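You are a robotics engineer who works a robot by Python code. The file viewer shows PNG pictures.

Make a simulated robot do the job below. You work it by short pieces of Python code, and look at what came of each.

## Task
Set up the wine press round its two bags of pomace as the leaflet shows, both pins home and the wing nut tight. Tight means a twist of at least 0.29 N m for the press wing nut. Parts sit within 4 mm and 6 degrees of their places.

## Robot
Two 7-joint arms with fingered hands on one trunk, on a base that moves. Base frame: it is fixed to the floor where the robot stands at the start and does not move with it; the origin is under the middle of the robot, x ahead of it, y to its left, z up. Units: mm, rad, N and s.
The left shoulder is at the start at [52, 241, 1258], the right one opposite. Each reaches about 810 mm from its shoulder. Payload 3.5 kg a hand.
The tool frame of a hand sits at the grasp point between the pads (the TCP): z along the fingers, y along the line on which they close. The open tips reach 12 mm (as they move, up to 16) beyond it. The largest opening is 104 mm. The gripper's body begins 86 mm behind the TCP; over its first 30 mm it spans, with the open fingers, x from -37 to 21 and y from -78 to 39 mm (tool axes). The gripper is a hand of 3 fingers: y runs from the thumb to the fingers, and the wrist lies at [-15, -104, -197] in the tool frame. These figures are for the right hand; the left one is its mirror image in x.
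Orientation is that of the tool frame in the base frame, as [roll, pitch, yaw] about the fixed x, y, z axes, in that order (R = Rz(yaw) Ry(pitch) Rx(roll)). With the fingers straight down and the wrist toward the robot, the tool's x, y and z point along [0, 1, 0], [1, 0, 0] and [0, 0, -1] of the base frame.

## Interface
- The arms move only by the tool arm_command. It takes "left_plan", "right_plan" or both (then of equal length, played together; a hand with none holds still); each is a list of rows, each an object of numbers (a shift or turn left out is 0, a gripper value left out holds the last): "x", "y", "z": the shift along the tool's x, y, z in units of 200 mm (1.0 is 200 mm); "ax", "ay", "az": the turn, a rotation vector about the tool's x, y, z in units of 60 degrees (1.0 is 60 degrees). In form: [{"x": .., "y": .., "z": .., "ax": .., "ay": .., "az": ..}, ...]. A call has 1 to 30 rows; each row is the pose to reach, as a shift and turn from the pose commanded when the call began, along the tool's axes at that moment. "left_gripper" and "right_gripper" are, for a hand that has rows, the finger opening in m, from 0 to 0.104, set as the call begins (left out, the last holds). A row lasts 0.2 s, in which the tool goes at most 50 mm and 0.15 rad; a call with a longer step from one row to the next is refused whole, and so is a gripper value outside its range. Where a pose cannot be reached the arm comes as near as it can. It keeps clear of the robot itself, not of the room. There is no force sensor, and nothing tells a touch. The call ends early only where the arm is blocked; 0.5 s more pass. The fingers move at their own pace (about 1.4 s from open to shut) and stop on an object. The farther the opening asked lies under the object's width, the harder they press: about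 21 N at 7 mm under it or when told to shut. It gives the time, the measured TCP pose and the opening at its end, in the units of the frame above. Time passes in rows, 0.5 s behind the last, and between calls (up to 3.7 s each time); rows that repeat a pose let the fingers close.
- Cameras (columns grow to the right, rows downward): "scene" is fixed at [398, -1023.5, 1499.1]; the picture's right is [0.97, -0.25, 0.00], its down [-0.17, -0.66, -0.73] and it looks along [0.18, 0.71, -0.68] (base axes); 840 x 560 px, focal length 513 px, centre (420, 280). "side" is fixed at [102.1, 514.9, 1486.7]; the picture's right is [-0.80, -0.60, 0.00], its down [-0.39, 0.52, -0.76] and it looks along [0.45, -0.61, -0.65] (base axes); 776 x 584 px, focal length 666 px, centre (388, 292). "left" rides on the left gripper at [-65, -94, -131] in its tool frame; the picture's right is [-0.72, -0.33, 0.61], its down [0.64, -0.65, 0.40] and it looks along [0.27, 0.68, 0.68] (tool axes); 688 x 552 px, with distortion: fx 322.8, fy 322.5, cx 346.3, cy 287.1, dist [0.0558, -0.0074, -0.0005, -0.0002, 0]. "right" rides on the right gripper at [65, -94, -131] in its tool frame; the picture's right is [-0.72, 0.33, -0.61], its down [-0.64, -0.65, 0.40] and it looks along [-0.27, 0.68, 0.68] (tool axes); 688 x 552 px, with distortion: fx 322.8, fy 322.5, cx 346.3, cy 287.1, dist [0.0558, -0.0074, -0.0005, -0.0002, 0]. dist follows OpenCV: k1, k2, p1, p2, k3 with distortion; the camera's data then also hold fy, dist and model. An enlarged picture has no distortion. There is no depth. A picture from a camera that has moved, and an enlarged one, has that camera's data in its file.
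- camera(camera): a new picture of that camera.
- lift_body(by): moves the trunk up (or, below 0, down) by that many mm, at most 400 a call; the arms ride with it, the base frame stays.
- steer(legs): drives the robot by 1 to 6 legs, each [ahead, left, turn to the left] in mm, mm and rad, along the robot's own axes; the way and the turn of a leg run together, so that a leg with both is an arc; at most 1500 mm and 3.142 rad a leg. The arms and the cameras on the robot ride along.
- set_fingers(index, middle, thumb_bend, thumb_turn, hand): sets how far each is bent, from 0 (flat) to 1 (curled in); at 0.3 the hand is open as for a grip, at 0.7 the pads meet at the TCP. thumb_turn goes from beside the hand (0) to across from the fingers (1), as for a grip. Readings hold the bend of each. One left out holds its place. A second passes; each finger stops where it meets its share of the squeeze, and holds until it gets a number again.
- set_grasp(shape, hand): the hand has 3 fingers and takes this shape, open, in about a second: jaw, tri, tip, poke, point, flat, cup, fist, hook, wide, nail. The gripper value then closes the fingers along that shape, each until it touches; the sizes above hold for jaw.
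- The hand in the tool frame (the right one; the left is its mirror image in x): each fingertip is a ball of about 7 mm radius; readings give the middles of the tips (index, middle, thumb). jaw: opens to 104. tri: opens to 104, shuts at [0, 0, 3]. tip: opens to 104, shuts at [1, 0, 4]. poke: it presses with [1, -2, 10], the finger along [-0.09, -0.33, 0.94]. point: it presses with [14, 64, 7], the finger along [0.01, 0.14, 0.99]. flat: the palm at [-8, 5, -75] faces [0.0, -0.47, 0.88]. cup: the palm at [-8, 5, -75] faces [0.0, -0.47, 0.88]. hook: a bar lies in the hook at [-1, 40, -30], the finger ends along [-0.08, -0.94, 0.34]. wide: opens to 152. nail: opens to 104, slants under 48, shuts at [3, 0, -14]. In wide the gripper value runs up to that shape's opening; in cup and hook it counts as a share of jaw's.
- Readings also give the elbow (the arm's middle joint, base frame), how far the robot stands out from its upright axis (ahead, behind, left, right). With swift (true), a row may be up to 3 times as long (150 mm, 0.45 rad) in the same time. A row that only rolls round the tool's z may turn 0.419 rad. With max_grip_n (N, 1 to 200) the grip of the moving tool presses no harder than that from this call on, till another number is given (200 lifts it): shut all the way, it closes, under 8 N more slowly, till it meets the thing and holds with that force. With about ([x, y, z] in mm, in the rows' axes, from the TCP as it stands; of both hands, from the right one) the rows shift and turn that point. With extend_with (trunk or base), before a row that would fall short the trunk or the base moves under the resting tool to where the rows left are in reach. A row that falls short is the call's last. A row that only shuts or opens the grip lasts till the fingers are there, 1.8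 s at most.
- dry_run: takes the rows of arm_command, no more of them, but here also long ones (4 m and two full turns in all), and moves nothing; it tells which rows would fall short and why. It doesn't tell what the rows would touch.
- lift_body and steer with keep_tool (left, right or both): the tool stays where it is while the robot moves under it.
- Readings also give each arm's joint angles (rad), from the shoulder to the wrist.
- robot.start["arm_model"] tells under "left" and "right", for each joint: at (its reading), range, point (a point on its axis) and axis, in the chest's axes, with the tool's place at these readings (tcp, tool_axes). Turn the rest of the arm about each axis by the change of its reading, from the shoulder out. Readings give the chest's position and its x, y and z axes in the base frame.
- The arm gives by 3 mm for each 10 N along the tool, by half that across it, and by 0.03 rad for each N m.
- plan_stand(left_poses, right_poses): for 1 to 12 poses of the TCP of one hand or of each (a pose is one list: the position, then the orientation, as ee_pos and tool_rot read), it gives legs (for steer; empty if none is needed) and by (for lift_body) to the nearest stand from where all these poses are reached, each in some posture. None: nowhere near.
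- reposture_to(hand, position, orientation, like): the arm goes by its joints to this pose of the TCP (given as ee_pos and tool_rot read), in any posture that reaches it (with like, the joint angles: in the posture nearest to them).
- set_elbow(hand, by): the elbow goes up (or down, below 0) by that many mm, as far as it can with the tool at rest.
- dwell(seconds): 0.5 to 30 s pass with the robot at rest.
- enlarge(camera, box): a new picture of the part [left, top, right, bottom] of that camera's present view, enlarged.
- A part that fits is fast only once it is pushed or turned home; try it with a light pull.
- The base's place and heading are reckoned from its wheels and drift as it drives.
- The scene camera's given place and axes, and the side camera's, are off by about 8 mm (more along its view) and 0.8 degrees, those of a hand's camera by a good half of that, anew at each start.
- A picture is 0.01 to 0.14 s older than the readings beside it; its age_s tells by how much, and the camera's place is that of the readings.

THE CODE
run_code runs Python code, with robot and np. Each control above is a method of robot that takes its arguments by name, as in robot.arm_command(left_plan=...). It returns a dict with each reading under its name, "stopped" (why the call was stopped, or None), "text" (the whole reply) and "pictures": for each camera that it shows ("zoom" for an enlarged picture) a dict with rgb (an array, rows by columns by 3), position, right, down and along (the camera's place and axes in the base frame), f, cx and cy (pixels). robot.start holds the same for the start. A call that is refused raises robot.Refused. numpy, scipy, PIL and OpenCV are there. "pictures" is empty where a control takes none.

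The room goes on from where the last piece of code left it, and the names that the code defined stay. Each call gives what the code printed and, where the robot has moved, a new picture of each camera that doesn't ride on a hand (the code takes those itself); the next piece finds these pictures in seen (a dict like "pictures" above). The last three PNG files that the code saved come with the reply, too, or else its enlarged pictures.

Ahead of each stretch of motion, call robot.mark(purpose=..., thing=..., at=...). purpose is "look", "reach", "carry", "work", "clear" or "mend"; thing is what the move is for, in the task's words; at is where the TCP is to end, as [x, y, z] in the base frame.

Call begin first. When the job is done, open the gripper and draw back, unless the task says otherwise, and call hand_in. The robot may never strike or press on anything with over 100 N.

Request:
begin()

```text
The code runs in /workdir/runs/start0.
time: 0.0
left_ee_pos: [397.7, 101.2, 1002.1]
left_tool_rot: [3.14, 0.0, 1.569]
left_grip_width: 103.7
left_shape: jaw
left_bend: [0.3, 0.3, 0.3, 0.97]
left_fingertips: [[-5.9, 58.3, 3.1], [10.8, 58.5, 3.8], [0.8, -58.9, 2.3]]
left_joint angles: [0.321, -0.113, -0.464, 2.351, -0.305, -2.002, 0.264]
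left_elbow: [144.7, 194.7, 972.4]
right_ee_pos: [384.1, -295.6, 1020.7]
right_tool_rot: [3.142, 0.0, 1.572]
right_grip_width: 103.4
right_shape: jaw
right_bend: [0.3, 0.3, 0.3, 0.97]
right_fingertips: [[6.1, 57.7, 2.8], [-10.8, 58.8, 3.8], [-0.6, -58.8, 2.0]]
right_joint angles: [0.222, 0.672, 0.051, 2.489, 0.627, -1.834, 0.508]
right_elbow: [113.8, -429.3, 1027.9]
trunk travel left (down, up): [-354.0, 400.0]
robot x, y, heading: [0.6, 5.1, -0.005]
stands out: [473.0, 240.0, 299.0, 503.0]
chest position: [33.1, 1.0, 1258.6]
chest axes: [[0.9961, 0.0, -0.0885], [0.0, 1.0, 0.0], [0.0885, 0.0, 0.9961]]
at 0 s; pictures: scene, side
```

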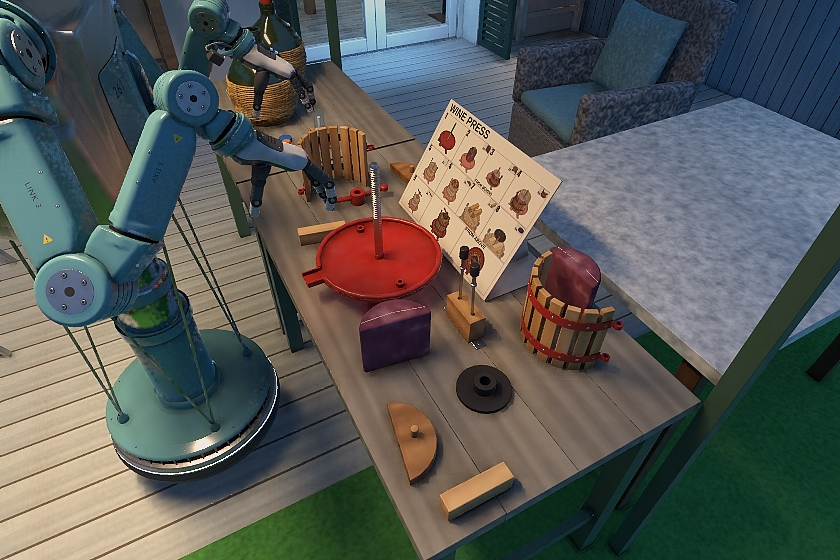

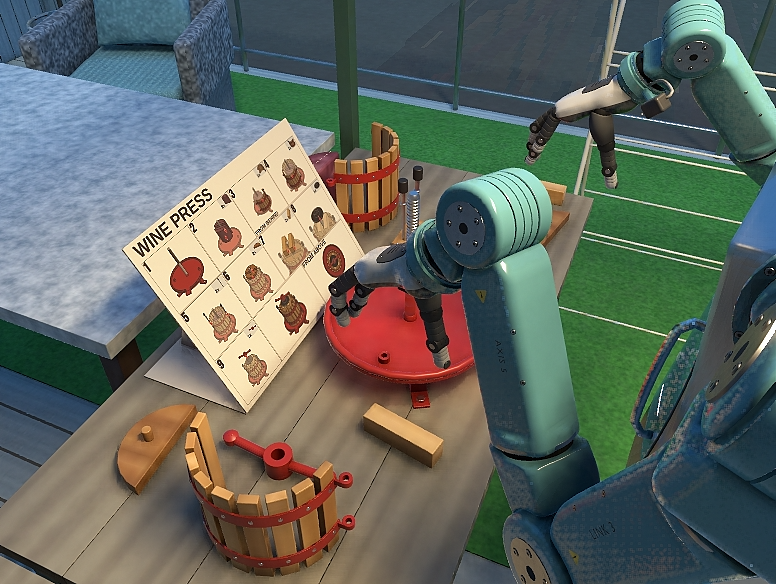

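```python
from PIL import Image
import cv2, json
print(robot.start.keys())
def save(p,name,scale=1):
    im=Image.fromarray(p['rgb'])
    if scale!=1: im=im.resize((int(im.width*scale),int(im.height*scale)),Image.LANCZOS)
    im.save(name)
r=robot.enlarge(camera='side',box=[110,110,370,420]); save(r['pictures']['zoom'],'a.png'); print({k:v for k,v in r['pictures']['zoom'].items() if k!='rgb'}, r['pictures']['zoom']['rgb'].shape)
r=robot.enlarge(camera='scene',box=[390,90,570,310]); save(r['pictures']['zoom'],'b.png')
print(json.dumps(robot.start['arm_model']))
```

```text
dict_keys(['stopped', 'text', 'time', 'left_ee_pos', 'left_tool_rot', 'left_grip_width', 'left_shape', 'left_bend', 'left_fingertips', 'left_joint angles', 'left_elbow', 'right_ee_pos', 'right_tool_rot', 'right_grip_width', 'right_shape', 'right_bend', 'right_fingertips', 'right_joint angles', 'right_elbow', 'trunk travel left (down, up)', 'robot x, y, heading', 'stands out', 'chest position', 'chest axes', 'pictures', 'arm_model'])
{'position': array([ 102.1,  514.9, 1486.7]), 'right': array([-0.8032, -0.5958,  0.    ]), 'down': array([-0.388 ,  0.5231, -0.7588]), 'along': array([ 0.452 , -0.6094, -0.6514]), 'f': 1255.0, 'cx': 666.8, 'cy': 342.9, 'age_s': 0.048} (584, 776, 3)
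{"left": {"at": [0.32184, -0.11397, -0.46408, 2.35113, -0.30491, -2.00277, 0.26302], "range": [[-1.15192, 2.96706], [-0.40143, 2.56563], [-2.56563, 2.56563], [0.03491, 2.51327], [-2.86234, 2.86234], [-2.00713, 2.00713], [-3.00197, 3.00197]], "point": [[20.0, 173.5, 0.0], [20.0, 240.5, 0.0], [48.4, 230.2, -85.3], [138.7, 193.4, -274.7], [194.9, 161.1, -207.2], [265.0, 116.4, -37.2], [301.9, 116.4, -78.0]], "axis": [[0.0, -1.0, 0.0], [0.9486, 0.0, 0.3164], [-0.3143, 0.1137, 0.9425], [-0.4568, -0.8884, -0.0452], [-0.3703, 0.2361, -0.8984], [-0.1928, -0.9656, -0.1742], [-0.6702, -0.0001, 0.7422]], "slides": [false, false, false, false, false, false, false], "tcp": [386.6, 101.3, -224.4], "tool_axes": [[-0.0001, 1.0, 0.0], [0.9961, 0.0001, 0.0886], [0.0886, 0.0, -0.9961]]}, "right": {"at": [0.22253, 0.6716, 0.04974, 2.48832, 0.62675, -1.83504, 0.50859], "range": [[-1.15192, 2.96706], [-0.40143, 2.56563], [-2.56563, 2.56563], [0.03491, 2.51327], [-2.86234, 2.86234], [-2.00713, 2.00713], [-3.00197, 3.00197]], "point": [[20.0, -173.5, 0.0], [20.0, -240.5, 0.0], [35.6, -296.8, -69.1], [99.9, -429.3, -223.1], [165.1, -399.1, -163.1], [250.4, -310.1, -19.5], [287.3, -310.1, -60.3]], "axis": [[0.0, -1.0, 0.0], [-0.9754, 0.0, -0.2206], [0.1727, -0.6223, -0.7635], [-0.1856, -0.7818, 0.5952], [0.4507, 0.4705, 0.7586], [0.3618, -0.8732, 0.3266], [0.6701, 0.0, -0.7423]], "slides": [false, false, false, false, false, false, false], "tcp": [371.9, -295.0, -206.7], "tool_axes": [[-0.0004, 1.0, -0.0004], [0.9961, 0.0004, 0.0884], [0.0884, -0.0003, -0.9961]]}}
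at 0 s; pictures: a.png, b.png
```

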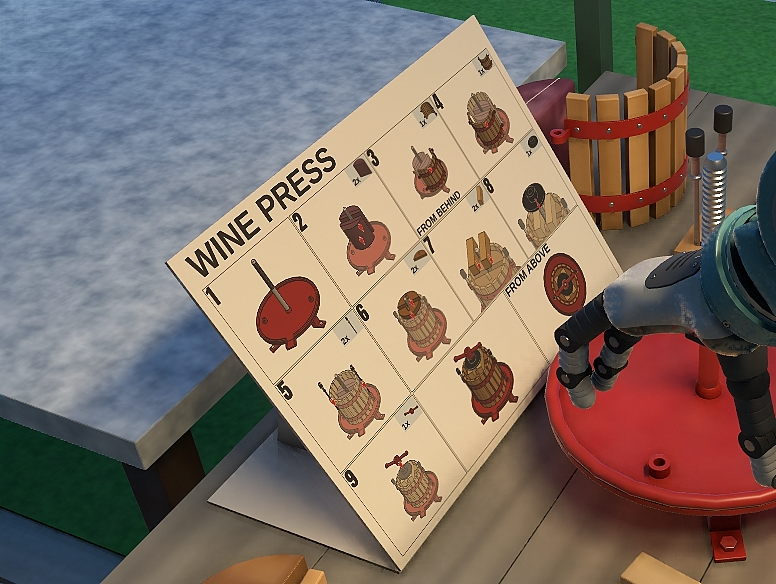

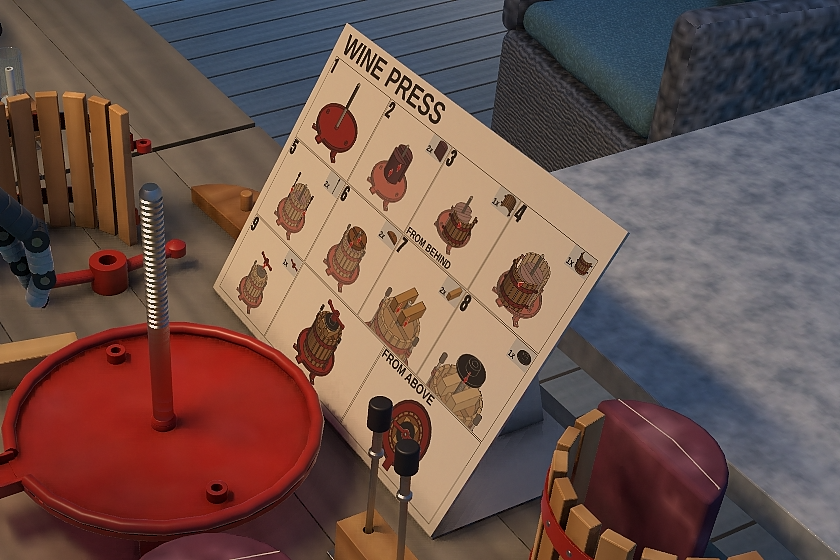

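```python
def zoom(cam,box):
    return robot.enlarge(camera=cam,box=[int(b) for b in box])['pictures']['zoom']
def zc(cam,cx,cy,w):
    h = w*(560/840 if cam=='scene' else 584/776 if cam=='side' else 552/688)
    return zoom(cam,[cx-w/2,cy-h/2,cx+w/2,cy+h/2])
a=zc('side',205,265,120); save(a,'a.png',1.5)
b=zc('side',280,190,120); save(b,'b.png',1.5)
c=zc('side',255,325,140); save(c,'c.png',1.5)
print(a['f'],a['rgb'].shape)
```

```text
4275.4 (584, 776, 3)
at 0 s; pictures: a.png, b.png, c.png
```

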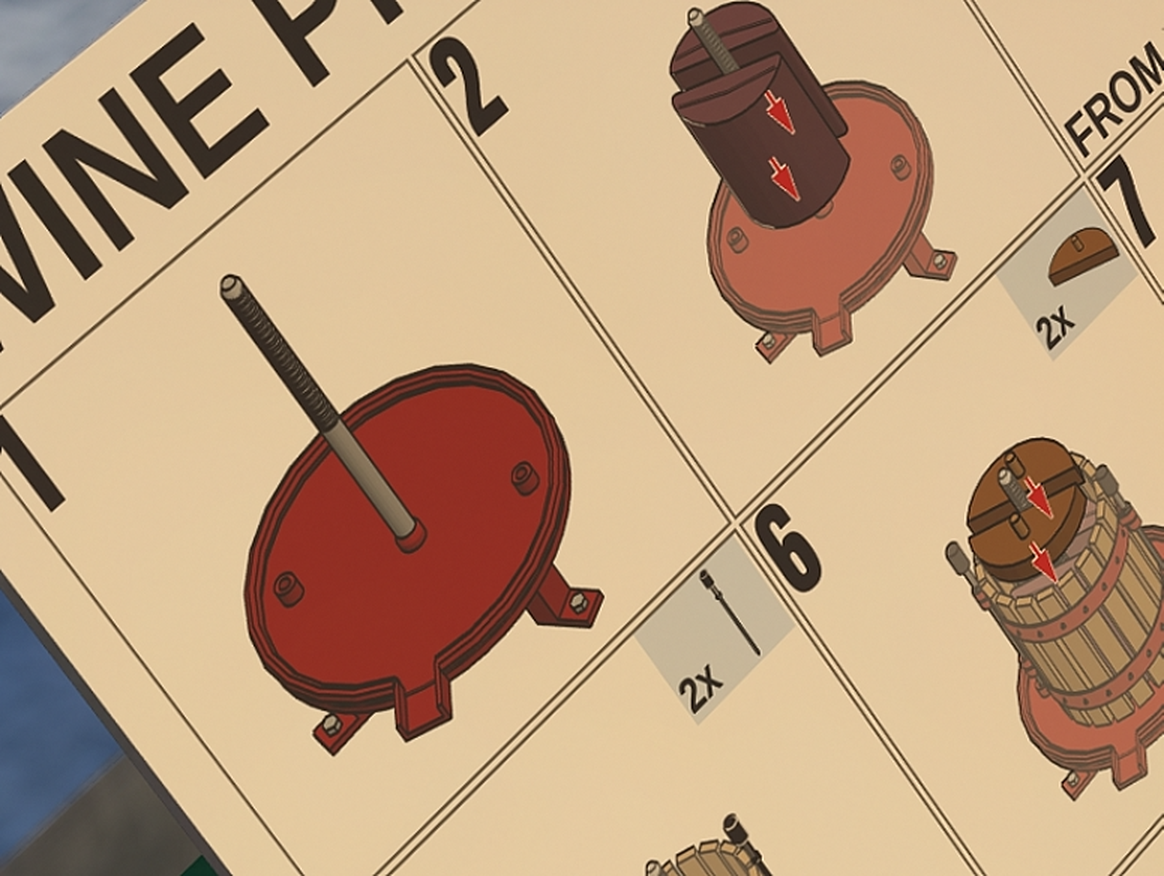

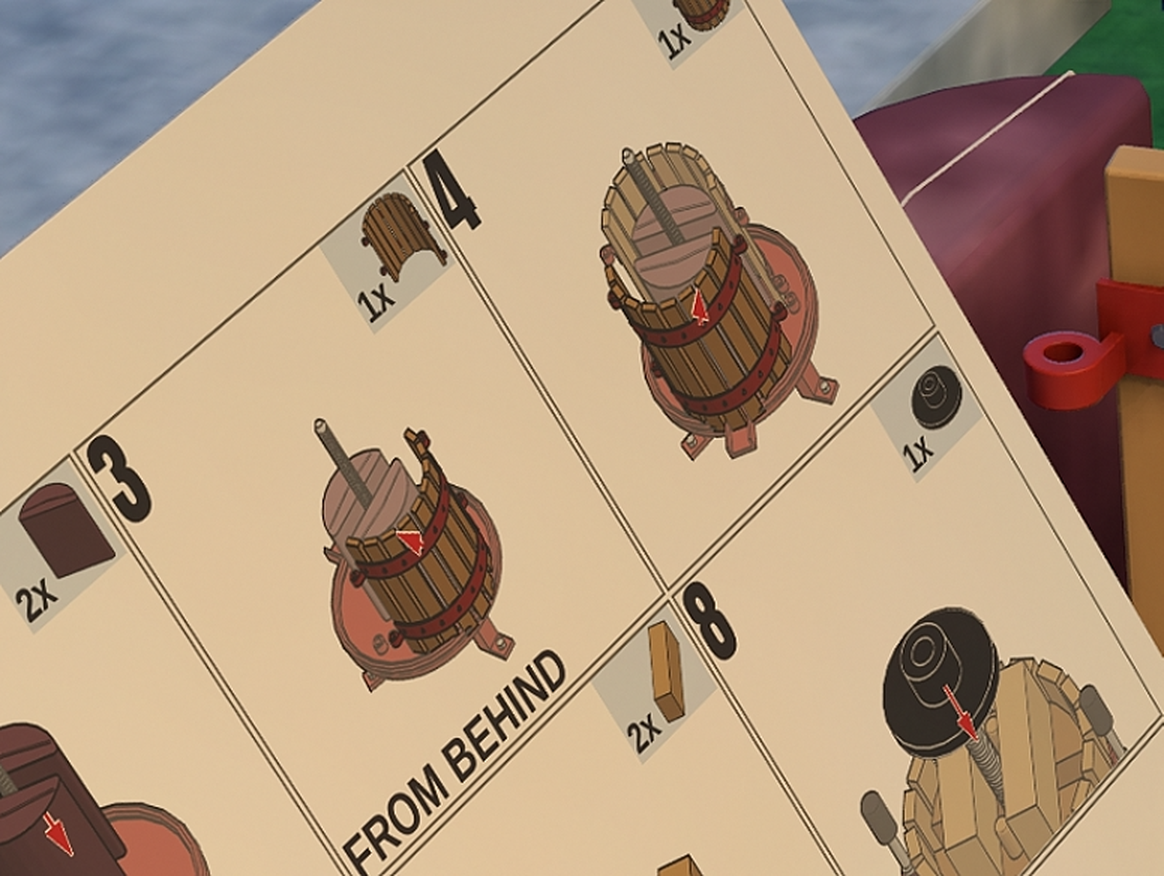

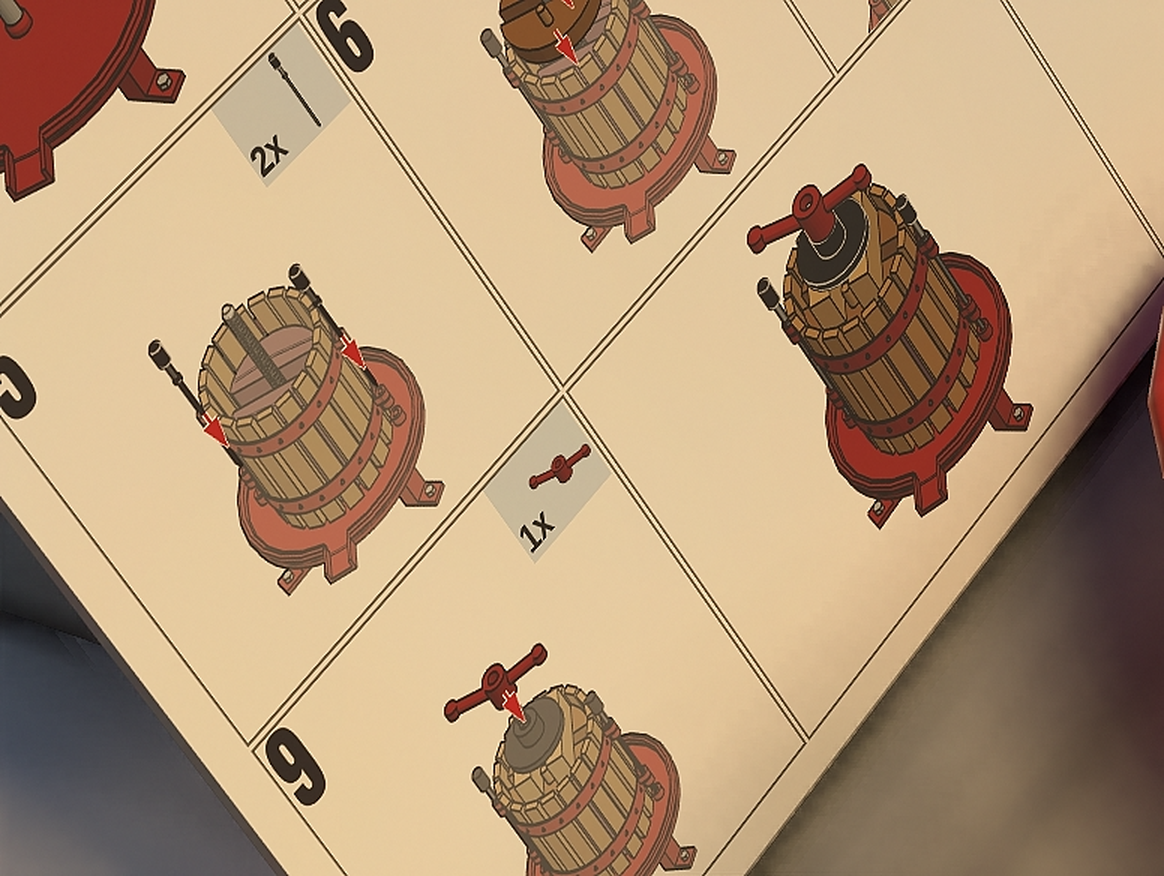

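```python
a=zc('side',305,250,120); save(a,'a.png',1.5)
b=zc('scene',495,195,130); save(b,'b.png',1.5)
c=zc('scene',470,238,130); save(c,'c.png',1.5)
```

```text
at 0 s; pictures: a.png, b.png, c.png
```

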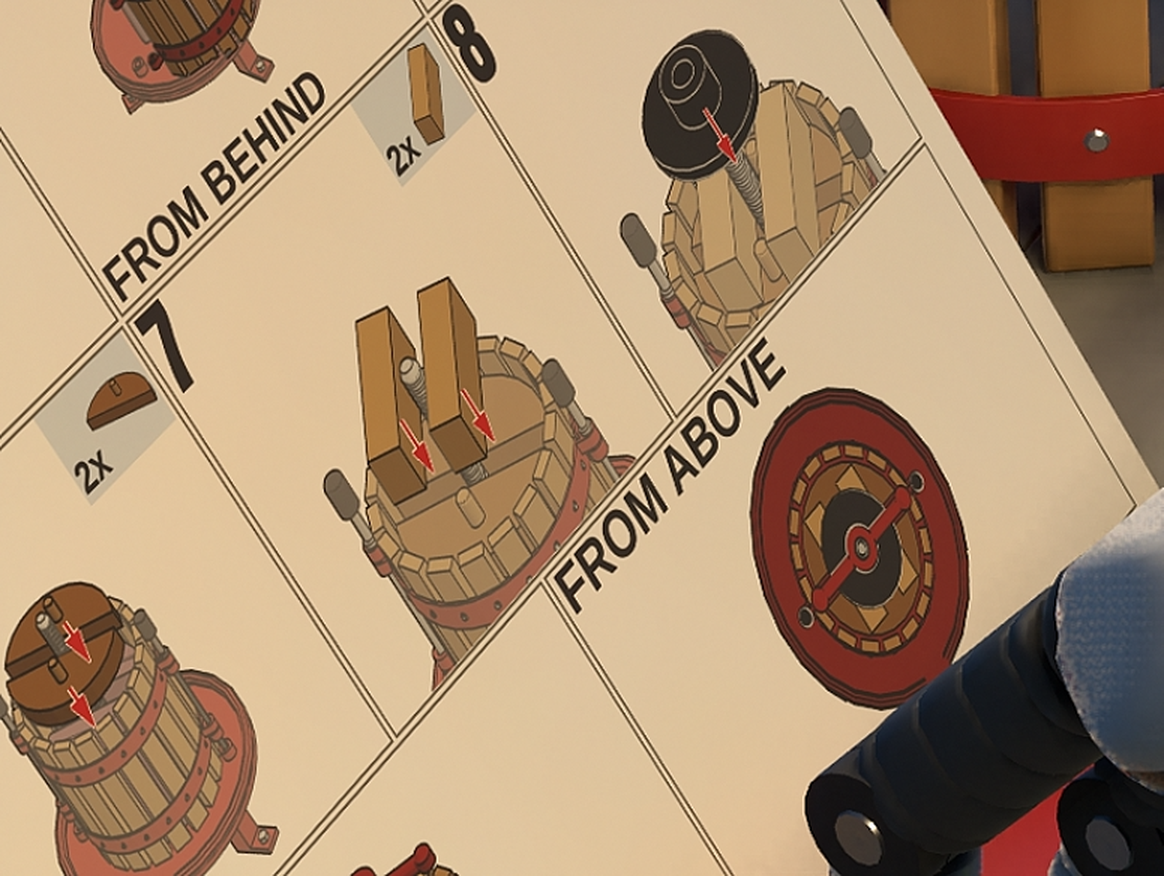

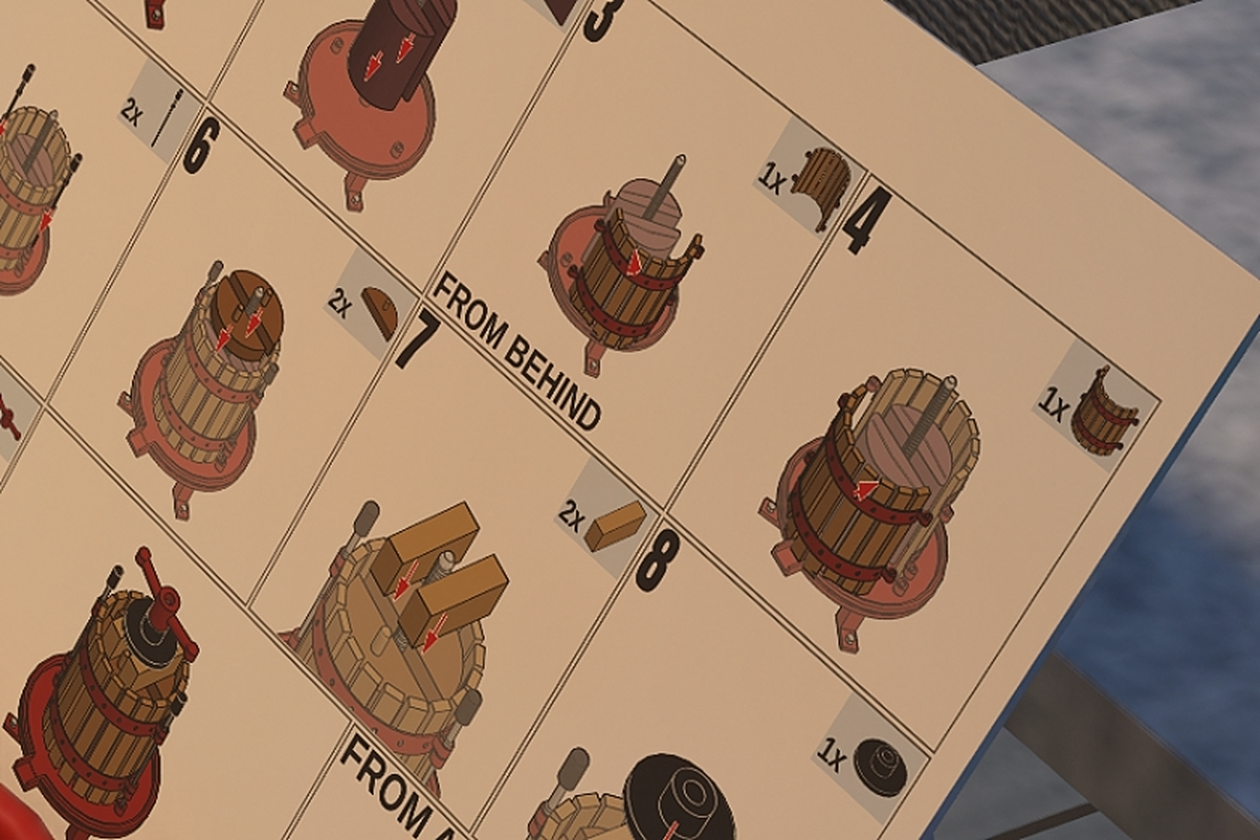

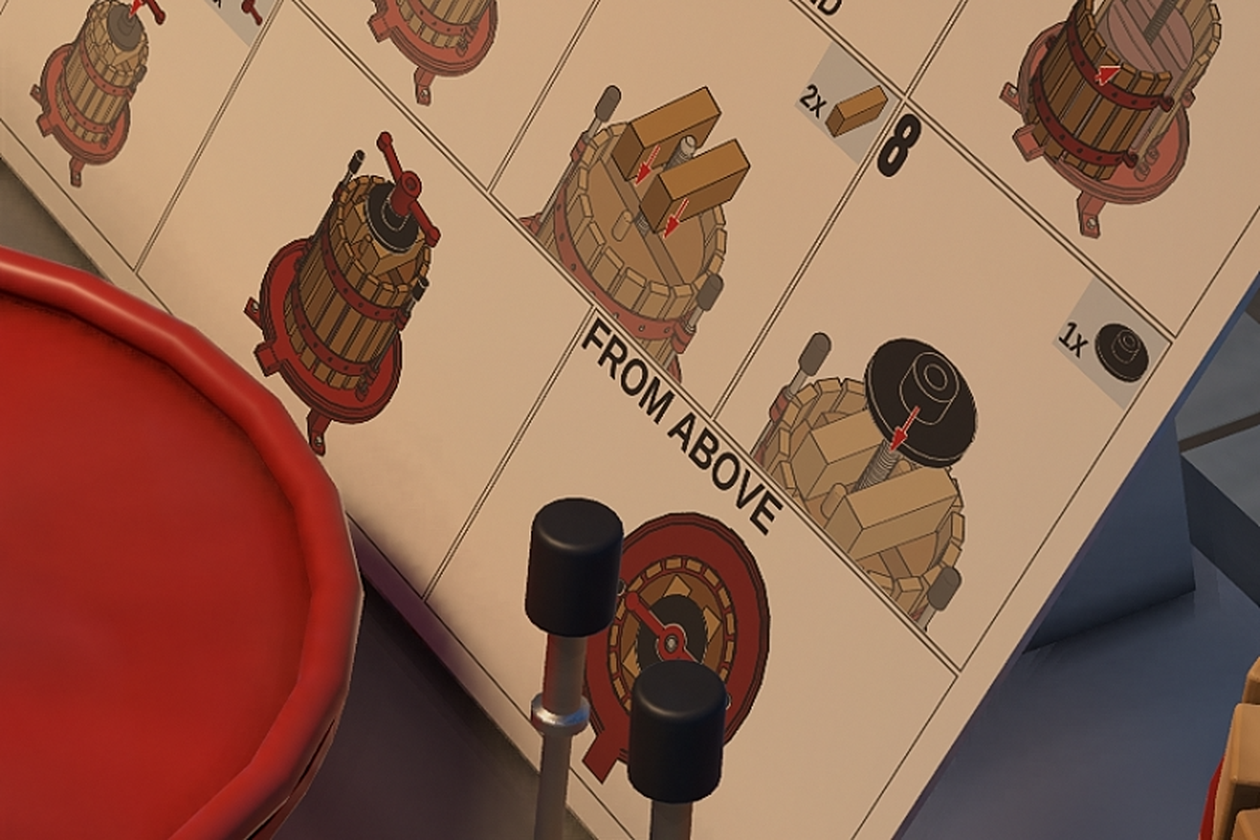

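```python
a=zc('scene',370,240,220); save(a,'a.png',1.5)
b=zc('scene',545,310,220); save(b,'b.png',1.5)
c=zc('scene',440,410,300); save(c,'c.png',1.5)
```

```text
at 0 s; pictures: a.png, b.png, c.png
```

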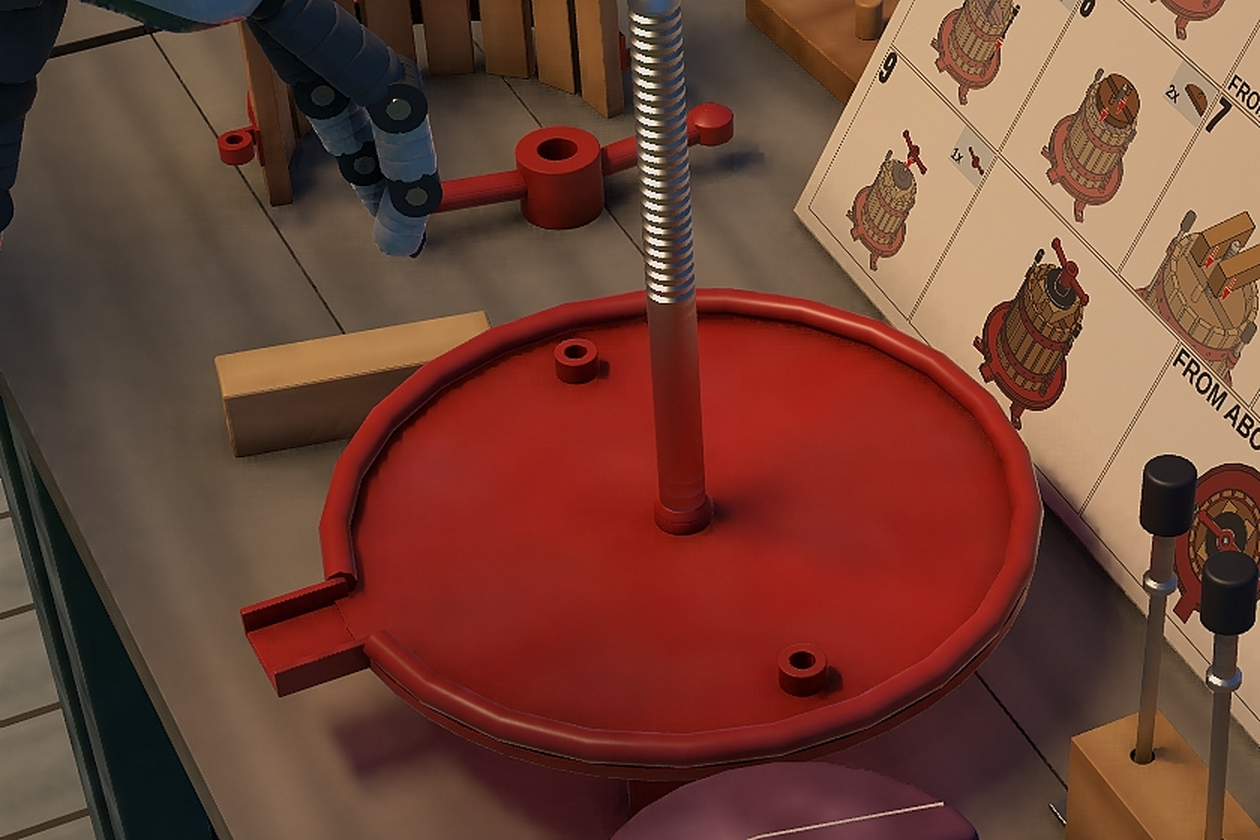

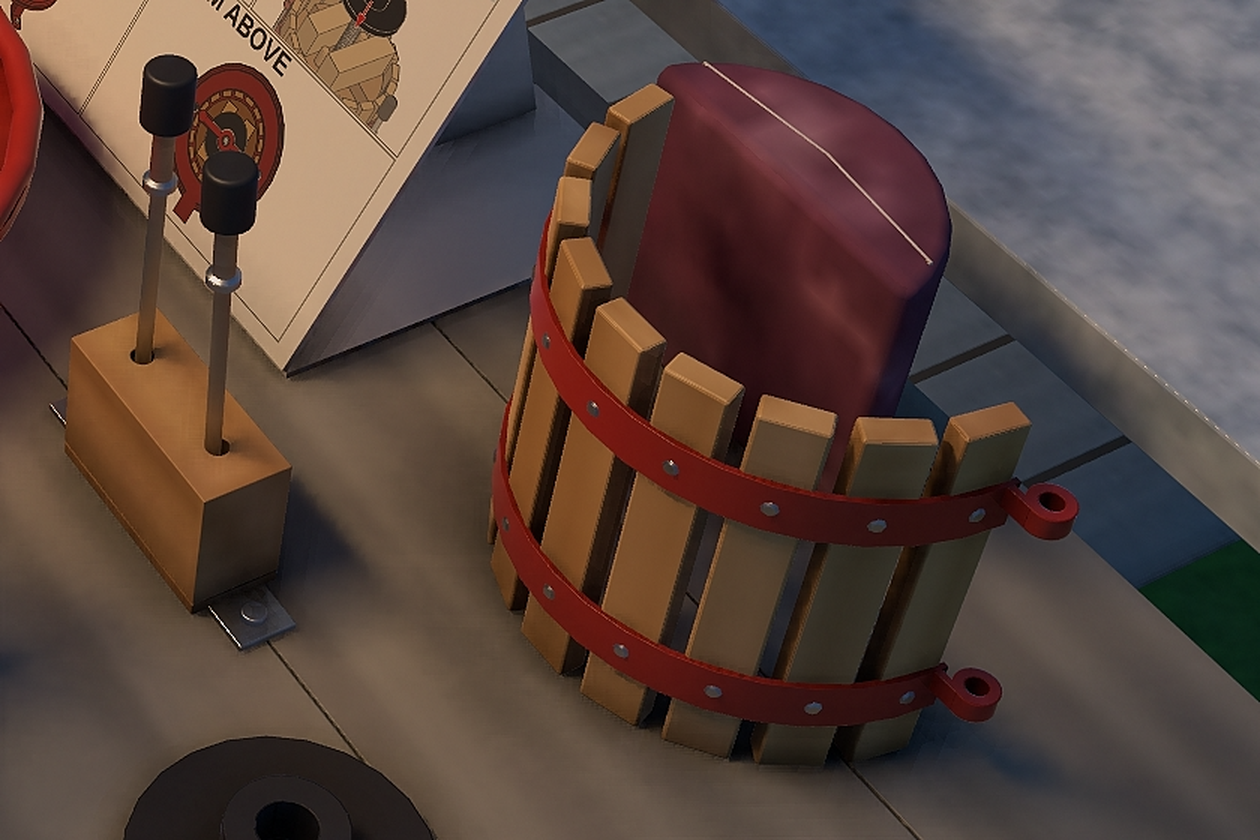

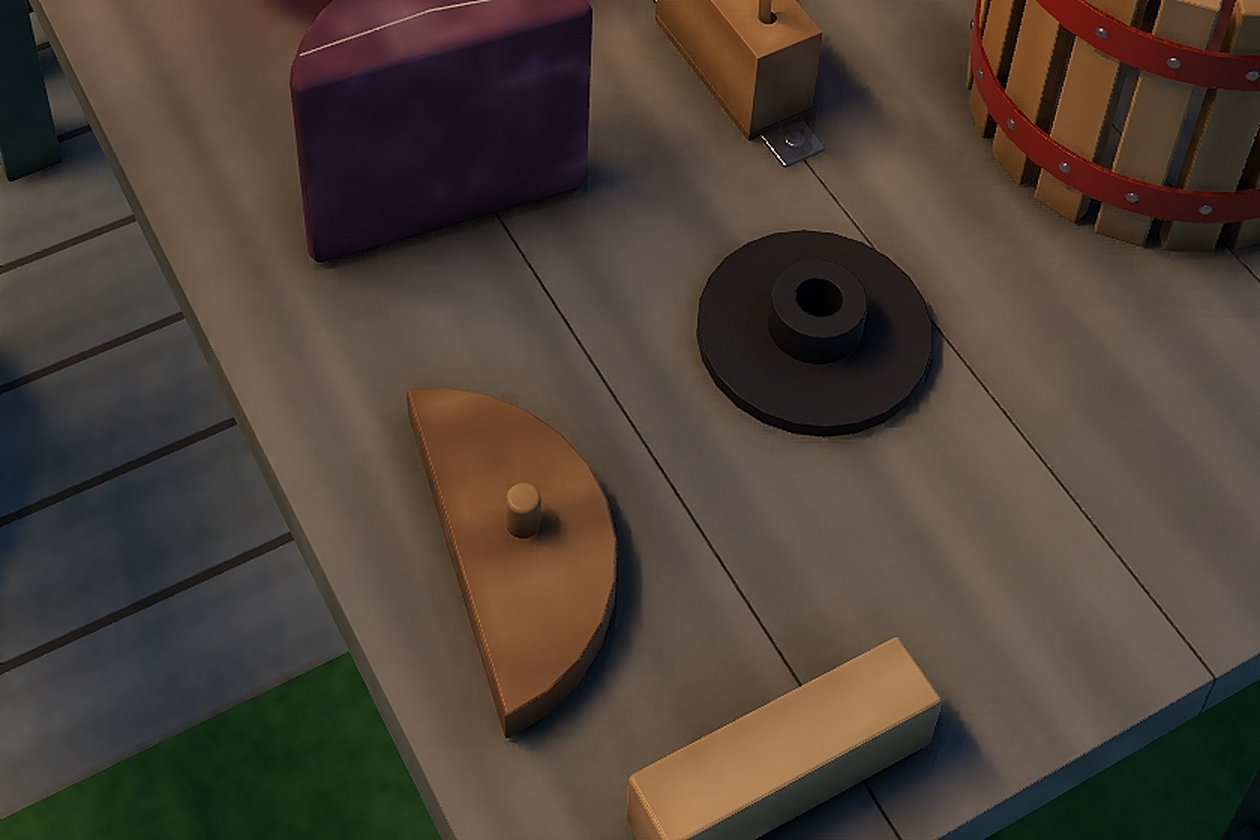

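```python
a=zc('side',260,480,300); save(a,'a.png',1.5)
L=robot.camera(camera='left')['pictures']['left']; save(L,'b.png',1.5)
Rr=robot.camera(camera='right')['pictures']['right']; save(Rr,'c.png',1.5)
print({k:v for k,v in L.items() if k!='rgb'})
print({k:v for k,v in Rr.items() if k!='rgb'})
```

```text
Traceback (most recent call last):
  File "code5", line 2, in <module>
    a=zc('side',260,480,300); save(a,'a.png',1.5)
  File "code2", line 6, in zc
    return zoom(cam,[cx-w/2,cy-h/2,cx+w/2,cy+h/2])
  File "code2", line 3, in zoom
    return robot.enlarge(camera=cam,box=[int(b) for b in box])['pictures']['zoom']
           ~~~~~~~~~~~~~^^^^^^^^^^^^^^^^^^^^^^^^^^^^^^^^^^^^^^
Refused: 592 is not a number from 0 to 584
at 0 s; pictures: none, as the robot has not moved
```

```python
SZ={'scene':(840,560),'side':(776,584),'left':(688,552),'right':(688,552)}
def zc(cam,cx,cy,w):
    W,H=SZ[cam]; h=w*H/W
    l=min(max(cx-w/2,0),W-w); t=min(max(cy-h/2,0),H-h)
    return zoom(cam,[l,t,l+w,t+h])
a=zc('side',270,480,330); save(a,'a.png',1.5)
L=robot.camera(camera='left')['pictures']['left']; save(L,'b.png',1.5)
Rr=robot.camera(camera='right')['pictures']['right']; save(Rr,'c.png',1.5)
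print({k:v for k,v in L.items() if k!='rgb'})
print({k:v for k,v in Rr.items() if k!='rgb'})
```

```text
{'position': array([ 303.6,   35.5, 1132.3]), 'right': array([-0.3257, -0.7193, -0.6136]), 'down': array([-0.6533,  0.6404, -0.4038]), 'along': array([ 0.6833,  0.2693, -0.6786]), 'f': 322.8, 'cx': 346.3, 'cy': 287.1, 'fy': 322.5, 'dist': array([ 0.0558, -0.0074, -0.0005, -0.0002,  0.    ]), 'model': 'radial', 'age_s': 0.05}
{'position': array([ 291.5, -229.8, 1151.7]), 'right': array([ 0.3261, -0.7191,  0.6136]), 'down': array([-0.6521, -0.6411, -0.4047]), 'along': array([ 0.6845, -0.2681, -0.678 ]), 'f': 322.8, 'cx': 346.3, 'cy': 287.1, 'fy': 322.5, 'dist': array([ 0.0558, -0.0074, -0.0005, -0.0002,  0.    ]), 'model': 'radial', 'age_s': 0.049}
at 0 s; pictures: a.png, b.png, c.png
```

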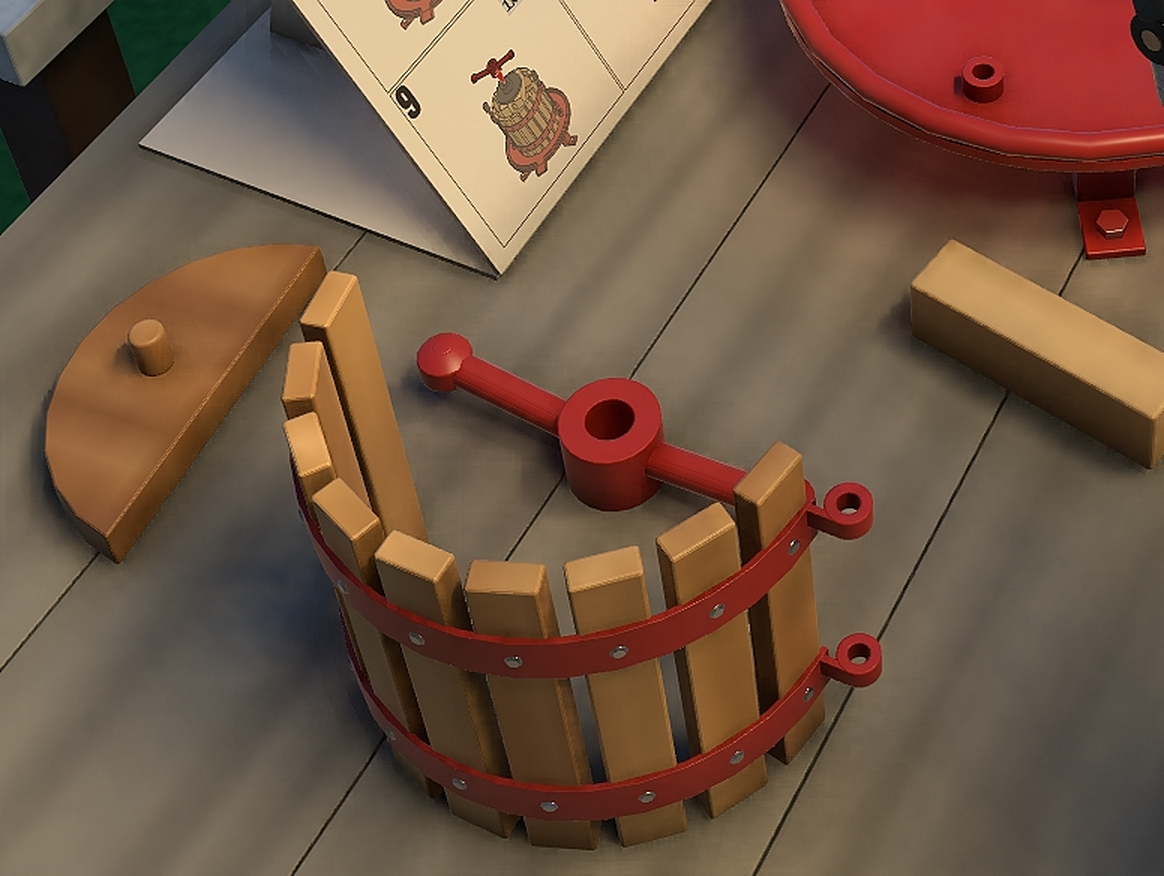

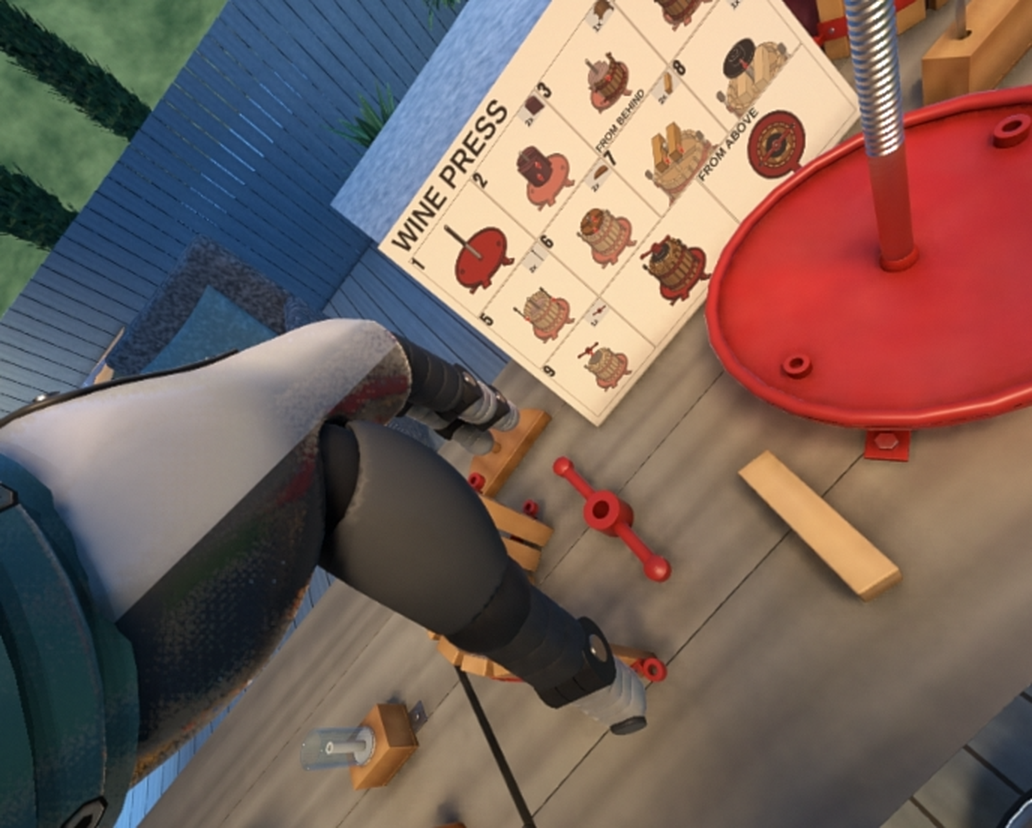

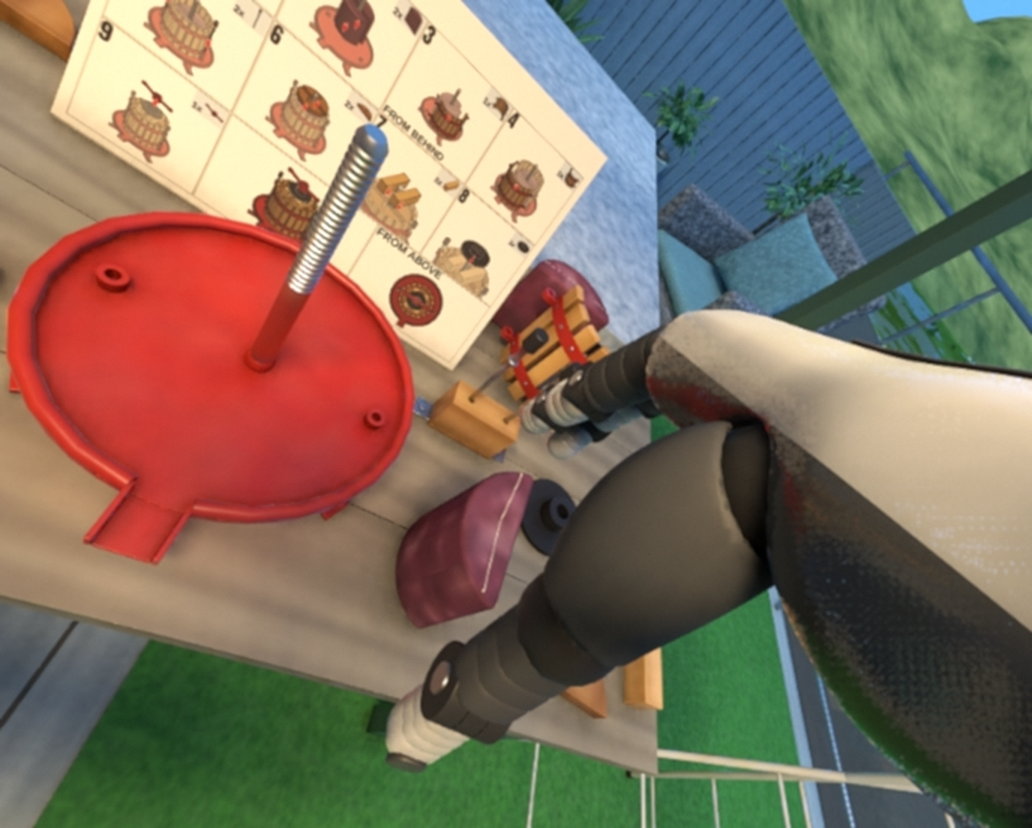

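```python
from scipy.spatial.transform import Rotation as Rot
from scipy.optimize import least_squares
from PIL import ImageDraw, ImageFont
import time, pickle
np.set_printoptions(precision=2,suppress=True,linewidth=160)
def meta(p): return {k:v for k,v in p.items() if k!='rgb'}
for box in ([0,0,172,138],[300,200,472,338],[500,400,672,538]):
    t=time.time(); z=zoom('left',box); print(meta(z),z['rgb'].shape,time.time()-t)
z=zoom('scene',[300,200,440,293]); print(meta(z),z['rgb'].shape)
print(meta(robot.start['pictures']['scene'])); print(meta(robot.start['pictures']['side']))
```

```text
{'position': array([ 303.6,   35.5, 1132.3]), 'right': array([-0.33, -0.72, -0.61]), 'down': array([-0.65,  0.64, -0.4 ]), 'along': array([ 0.68,  0.27, -0.68]), 'f': 1330.1, 'cx': 1360.4, 'cy': 1128.1, 'age_s': 0.05} (548, 688, 3) 1.5078151226043701
{'position': array([ 303.6,   35.5, 1132.3]), 'right': array([-0.33, -0.72, -0.61]), 'down': array([-0.65,  0.64, -0.4 ]), 'along': array([ 0.68,  0.27, -0.68]), 'f': 1285.7, 'cx': 187.7, 'cy': 345.3, 'age_s': 0.05} (548, 688, 3) 0.9632704257965088
{'position': array([ 303.6,   35.5, 1132.3]), 'right': array([-0.33, -0.72, -0.61]), 'down': array([-0.65,  0.64, -0.4 ]), 'along': array([ 0.68,  0.27, -0.68]), 'f': 1317.3, 'cx': -591.9, 'cy': -440.1, 'age_s': 0.05} (548, 688, 3) 0.8326187133789062
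{'position': array([  398. , -1023.5,  1499.1]), 'right': array([ 0.97, -0.25,  0.  ]), 'down': array([-0.17, -0.66, -0.73]), 'along': array([ 0.18,  0.71, -0.68]), 'f': 3079.2, 'cx': 720.0, 'cy': 481.0, 'age_s': 0.04} (560, 840, 3)
{'position': array([  398. , -1023.5,  1499.1]), 'right': array([ 0.97, -0.25,  0.  ]), 'down': array([-0.17, -0.66, -0.73]), 'along': array([ 0.18,  0.71, -0.68]), 'f': 513.2, 'cx': 420.0, 'cy': 280.0, 'age_s': 0.04}
{'position': array([ 102.1,  514.9, 1486.7]), 'right': array([-0.8, -0.6,  0. ]), 'down': array([-0.39,  0.52, -0.76]), 'along': array([ 0.45, -0.61, -0.65]), 'f': 666.2, 'cx': 388.0, 'cy': 292.0, 'age_s': 0.048}
at 0 s; pictures: 017_zoom.png, 018_zoom.png, 019_zoom.png
```

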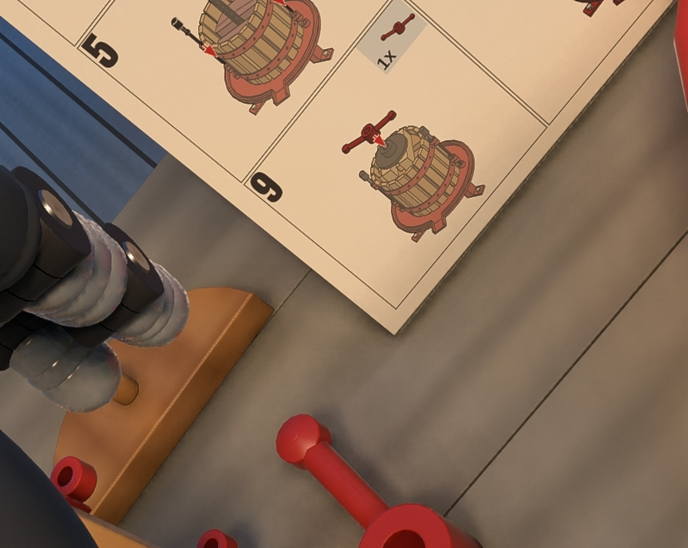

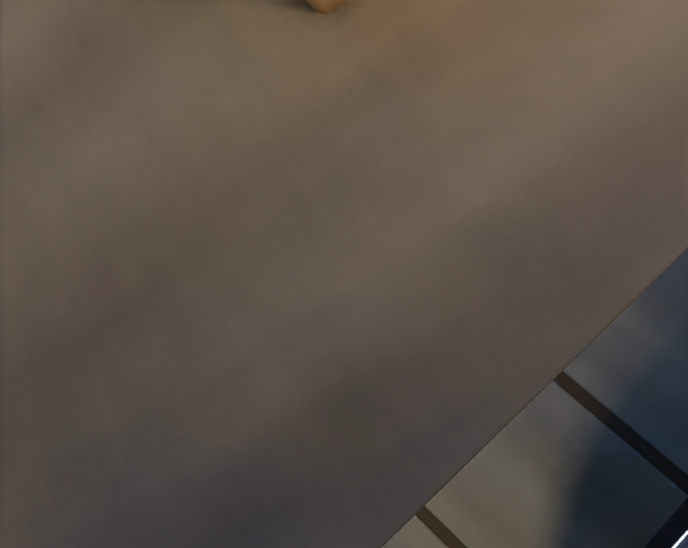

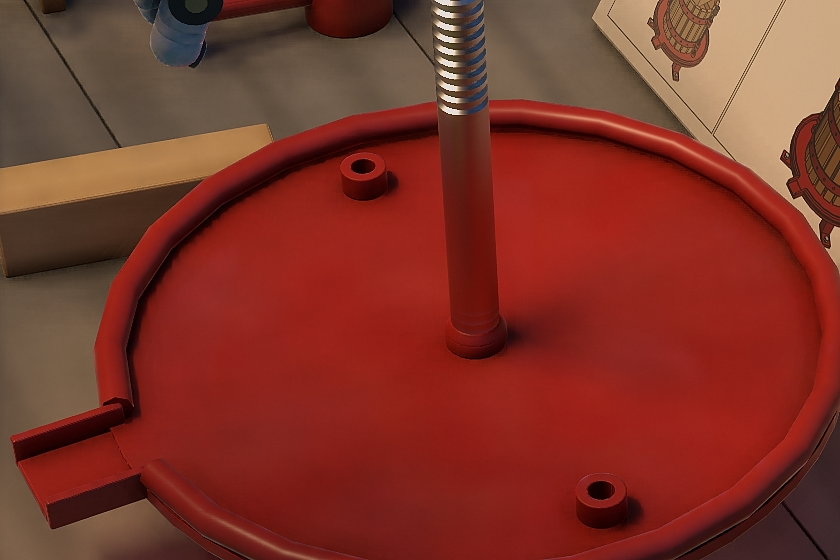

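```python
F0={'scene':513.2,'side':666.2,'left':322.8,'right':322.8}
class View:
    def __init__(s,cam,p,rgb=None,f=None,cx=None,cy=None):
        s.cam=cam; s.p0=np.array(p['position'],float)
        M=np.array([p['right'],p['down'],p['along']],float).T
        U,_,Vt=np.linalg.svd(M); s.R0=U@Vt
        s.rgb=p['rgb'] if rgb is None else rgb
        s.f=p['f'] if f is None else f; s.cx=p['cx'] if cx is None else cx; s.cy=p['cy'] if cy is None else cy
def _pose(v,cal=None):
    c=(cal or CAL)[v.cam]
    p=v.p0+v.R0@c[:3]; R=v.R0@Rot.from_rotvec(c[3:6]).as_matrix()
    d=getattr(v,'d',None)
    if d is not None:
        p=p+d[:3]; R=Rot.from_rotvec(d[3:]).as_matrix()@R
    return p,R
CAL={k:np.zeros(6) for k in F0}
def proj(v,P,cal=None):
    p,R=_pose(v,cal); q=(np.asarray(P,float)-p)@R
    return np.stack([v.f*q[...,0]/q[...,2]+v.cx, v.f*q[...,1]/q[...,2]+v.cy],-1)
def ray(v,uv,cal=None):
    p,R=_pose(v,cal); d=R@np.array([(uv[0]-v.cx)/v.f,(uv[1]-v.cy)/v.f,1]); return p,d/np.linalg.norm(d)
def onz(v,uv,z):
    p,d=ray(v,uv); return p+d*(z-p[2])/d[2]
def tri(obs,verbose=True):
    A=np.zeros((3,3)); b=np.zeros(3); rs=[ray(v,uv) for v,uv in obs]
    for p,d in rs:
        M=np.eye(3)-np.outer(d,d); A+=M; b+=M@p
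    X=np.linalg.solve(A,b)
    e=[np.linalg.norm(np.cross(X-p,d)) for p,d in rs]
    return (X,np.array(e)) if verbose else X
def mosaic(cam,box=None,mag=5):
    W,H=SZ[cam]
    if box is None: box=[0,0,W,H]
    tw=W/mag; th=H/mag
    nx=max(1,int(np.ceil((box[2]-box[0])/(tw*0.9)))); ny=max(1,int(np.ceil((box[3]-box[1])/(th*0.9))))
    xs=np.linspace(box[0],max(box[0],box[2]-tw),nx); ys=np.linspace(box[1],max(box[1],box[3]-th),ny)
    tiles=[]
    for y in ys:
        for x in xs:
            x=min(x,W-tw); y=min(y,H-th)
            tiles.append(zoom(cam,[x,y,min(W,x+tw),min(H,y+th)]))
    F=F0[cam]*mag
    lo=np.min([[-t['cx']/t['f'],-t['cy']/t['f']] for t in tiles],0)
    hi=np.max([[(t['rgb'].shape[1]-t['cx'])/t['f'],(t['rgb'].shape[0]-t['cy'])/t['f']] for t in tiles],0)
    cx,cy=np.round(-lo*F); Wd,Hd=np.ceil((hi-lo)*F).astype(int)
    acc=np.zeros((Hd,Wd,3),np.float32); wt=np.zeros((Hd,Wd),np.float32)
    for t in tiles:
        k=F/t['f']
        # continuous coords (pixel centres at +0.5)
        M=np.array([[k,0,cx-k*t['cx']+0.5*k-0.5],[0,k,cy-k*t['cy']+0.5*k-0.5]])
        h,w=t['rgb'].shape[:2]
        m=np.minimum(np.minimum(np.arange(w),np.arange(w)[::-1])[None,:],np.minimum(np.arange(h),np.arange(h)[::-1])[:,None]).astype(np.float32)
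        m=np.clip(m,0,20)+1e-3
        im=cv2.warpAffine(t['rgb'].astype(np.float32),M,(Wd,Hd),flags=cv2.INTER_CUBIC,borderMode=cv2.BORDER_REPLICATE)
        mm=cv2.warpAffine(m,M,(Wd,Hd))
        acc+=im*mm[...,None]; wt+=mm
    rgb=np.clip(acc/np.maximum(wt,1e-6)[...,None],0,255).astype(np.uint8)
    return View(cam,tiles[0],rgb,F,cx,cy)
t=time.time()
S0=mosaic('scene',[200,60,720,560],6); D0=mosaic('side',[90,100,640,584],5)
L0=mosaic('left',[180,0,688,552],4); R0=mosaic('right',[0,0,500,552],4)
print(time.time()-t,[v.rgb.shape for v in (S0,D0,L0,R0)])
try: FONT=ImageFont.load_default(size=13)
except: FONT=ImageFont.load_default()
def panel(v,u,w_,W=400,H=None,k=2,lines=(),pts=(),gain=1.0,step=None):
    H=H or W
    hw=W/k/2; hh=H/k/2; l=u-hw; t=w_-hh
    M=np.array([[k,0,-k*l+0.5*k-0.5],[0,k,-k*t+0.5*k-0.5]])
    src=v.rgb if k>=0.7 else cv2.GaussianBlur(v.rgb,(0,0),0.4/k)
    im=cv2.warpAffine(src,M,(W,H),flags=cv2.INTER_CUBIC)
    if gain!=1: im=(255*(im/255.)**(1/gain)).astype(np.uint8)
    im=np.ascontiguousarray(im)
    for ln in lines:
        col=(0,255,0)
        if isinstance(ln,tuple): ln,col=ln
        q=(proj(v,ln)-[l,t])*k-0.5
        cv2.polylines(im,[np.round(np.clip(q,-1e4,1e4)*16).astype(np.int32)],False,col,1,cv2.LINE_AA,4)
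    for P in pts:
        q=((proj(v,P) if len(P)==3 else np.array(P))-[l,t])*k-0.5
        if np.all(np.abs(q)<1e4): cv2.drawMarker(im,tuple(int(round(x)) for x in q),(0,255,255),cv2.MARKER_CROSS,9,1)
    I=Image.fromarray(im); d=ImageDraw.Draw(I)
    if step is None: step=min([s for s in (5,10,20,50,100,200,500) if s*k>=45])
    for x in np.arange(np.ceil(l/step)*step,l+W/k,step):
        X=(x-l)*k; d.line([X,0,X,7],fill=(255,255,0)); d.line([X,H-7,X,H],fill=(255,255,0)); d.text((X-14,8),str(int(x)),fill=(255,255,0),font=FONT)
    for y in np.arange(np.ceil(t/step)*step,t+H/k,step):
        Y=(y-t)*k; d.line([0,Y,7,Y],fill=(255,255,0)); d.line([W-7,Y,W,Y],fill=(255,255,0)); d.text((9,Y-7),str(int(y)),fill=(255,255,0),font=FONT)
    return I
def sheet(ps,name,nc=3):
    W=max(p.width for p in ps)+3; H=max(p.height for p in ps)+3
    nc=min(nc,len(ps)); nr=(len(ps)+nc-1)//nc
    I=Image.new('RGB',(W*nc,H*nr),(255,255,255))
    for i,p in enumerate(ps): I.paste(p,(W*(i%nc),H*(i//nc)))
    I.save(name)
def whole(v,name,k=None,**kw):
    h,w=v.rgb.shape[:2]; k=k or min(1300/w,1200/h)
    panel(v,w/2,h/2,int(w*k),int(h*k),k,**kw).save(name)
whole(S0,'a.png',0.4); whole(D0,'b.png',0.45); whole(L0,'c.png',0.5)
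```

```text
139.84620451927185 [(3002, 3127, 3), (2424, 2752, 3), (2144, 1989, 3), (2143, 1956, 3)]
at 0 s; pictures: a.png, b.png, c.png
```

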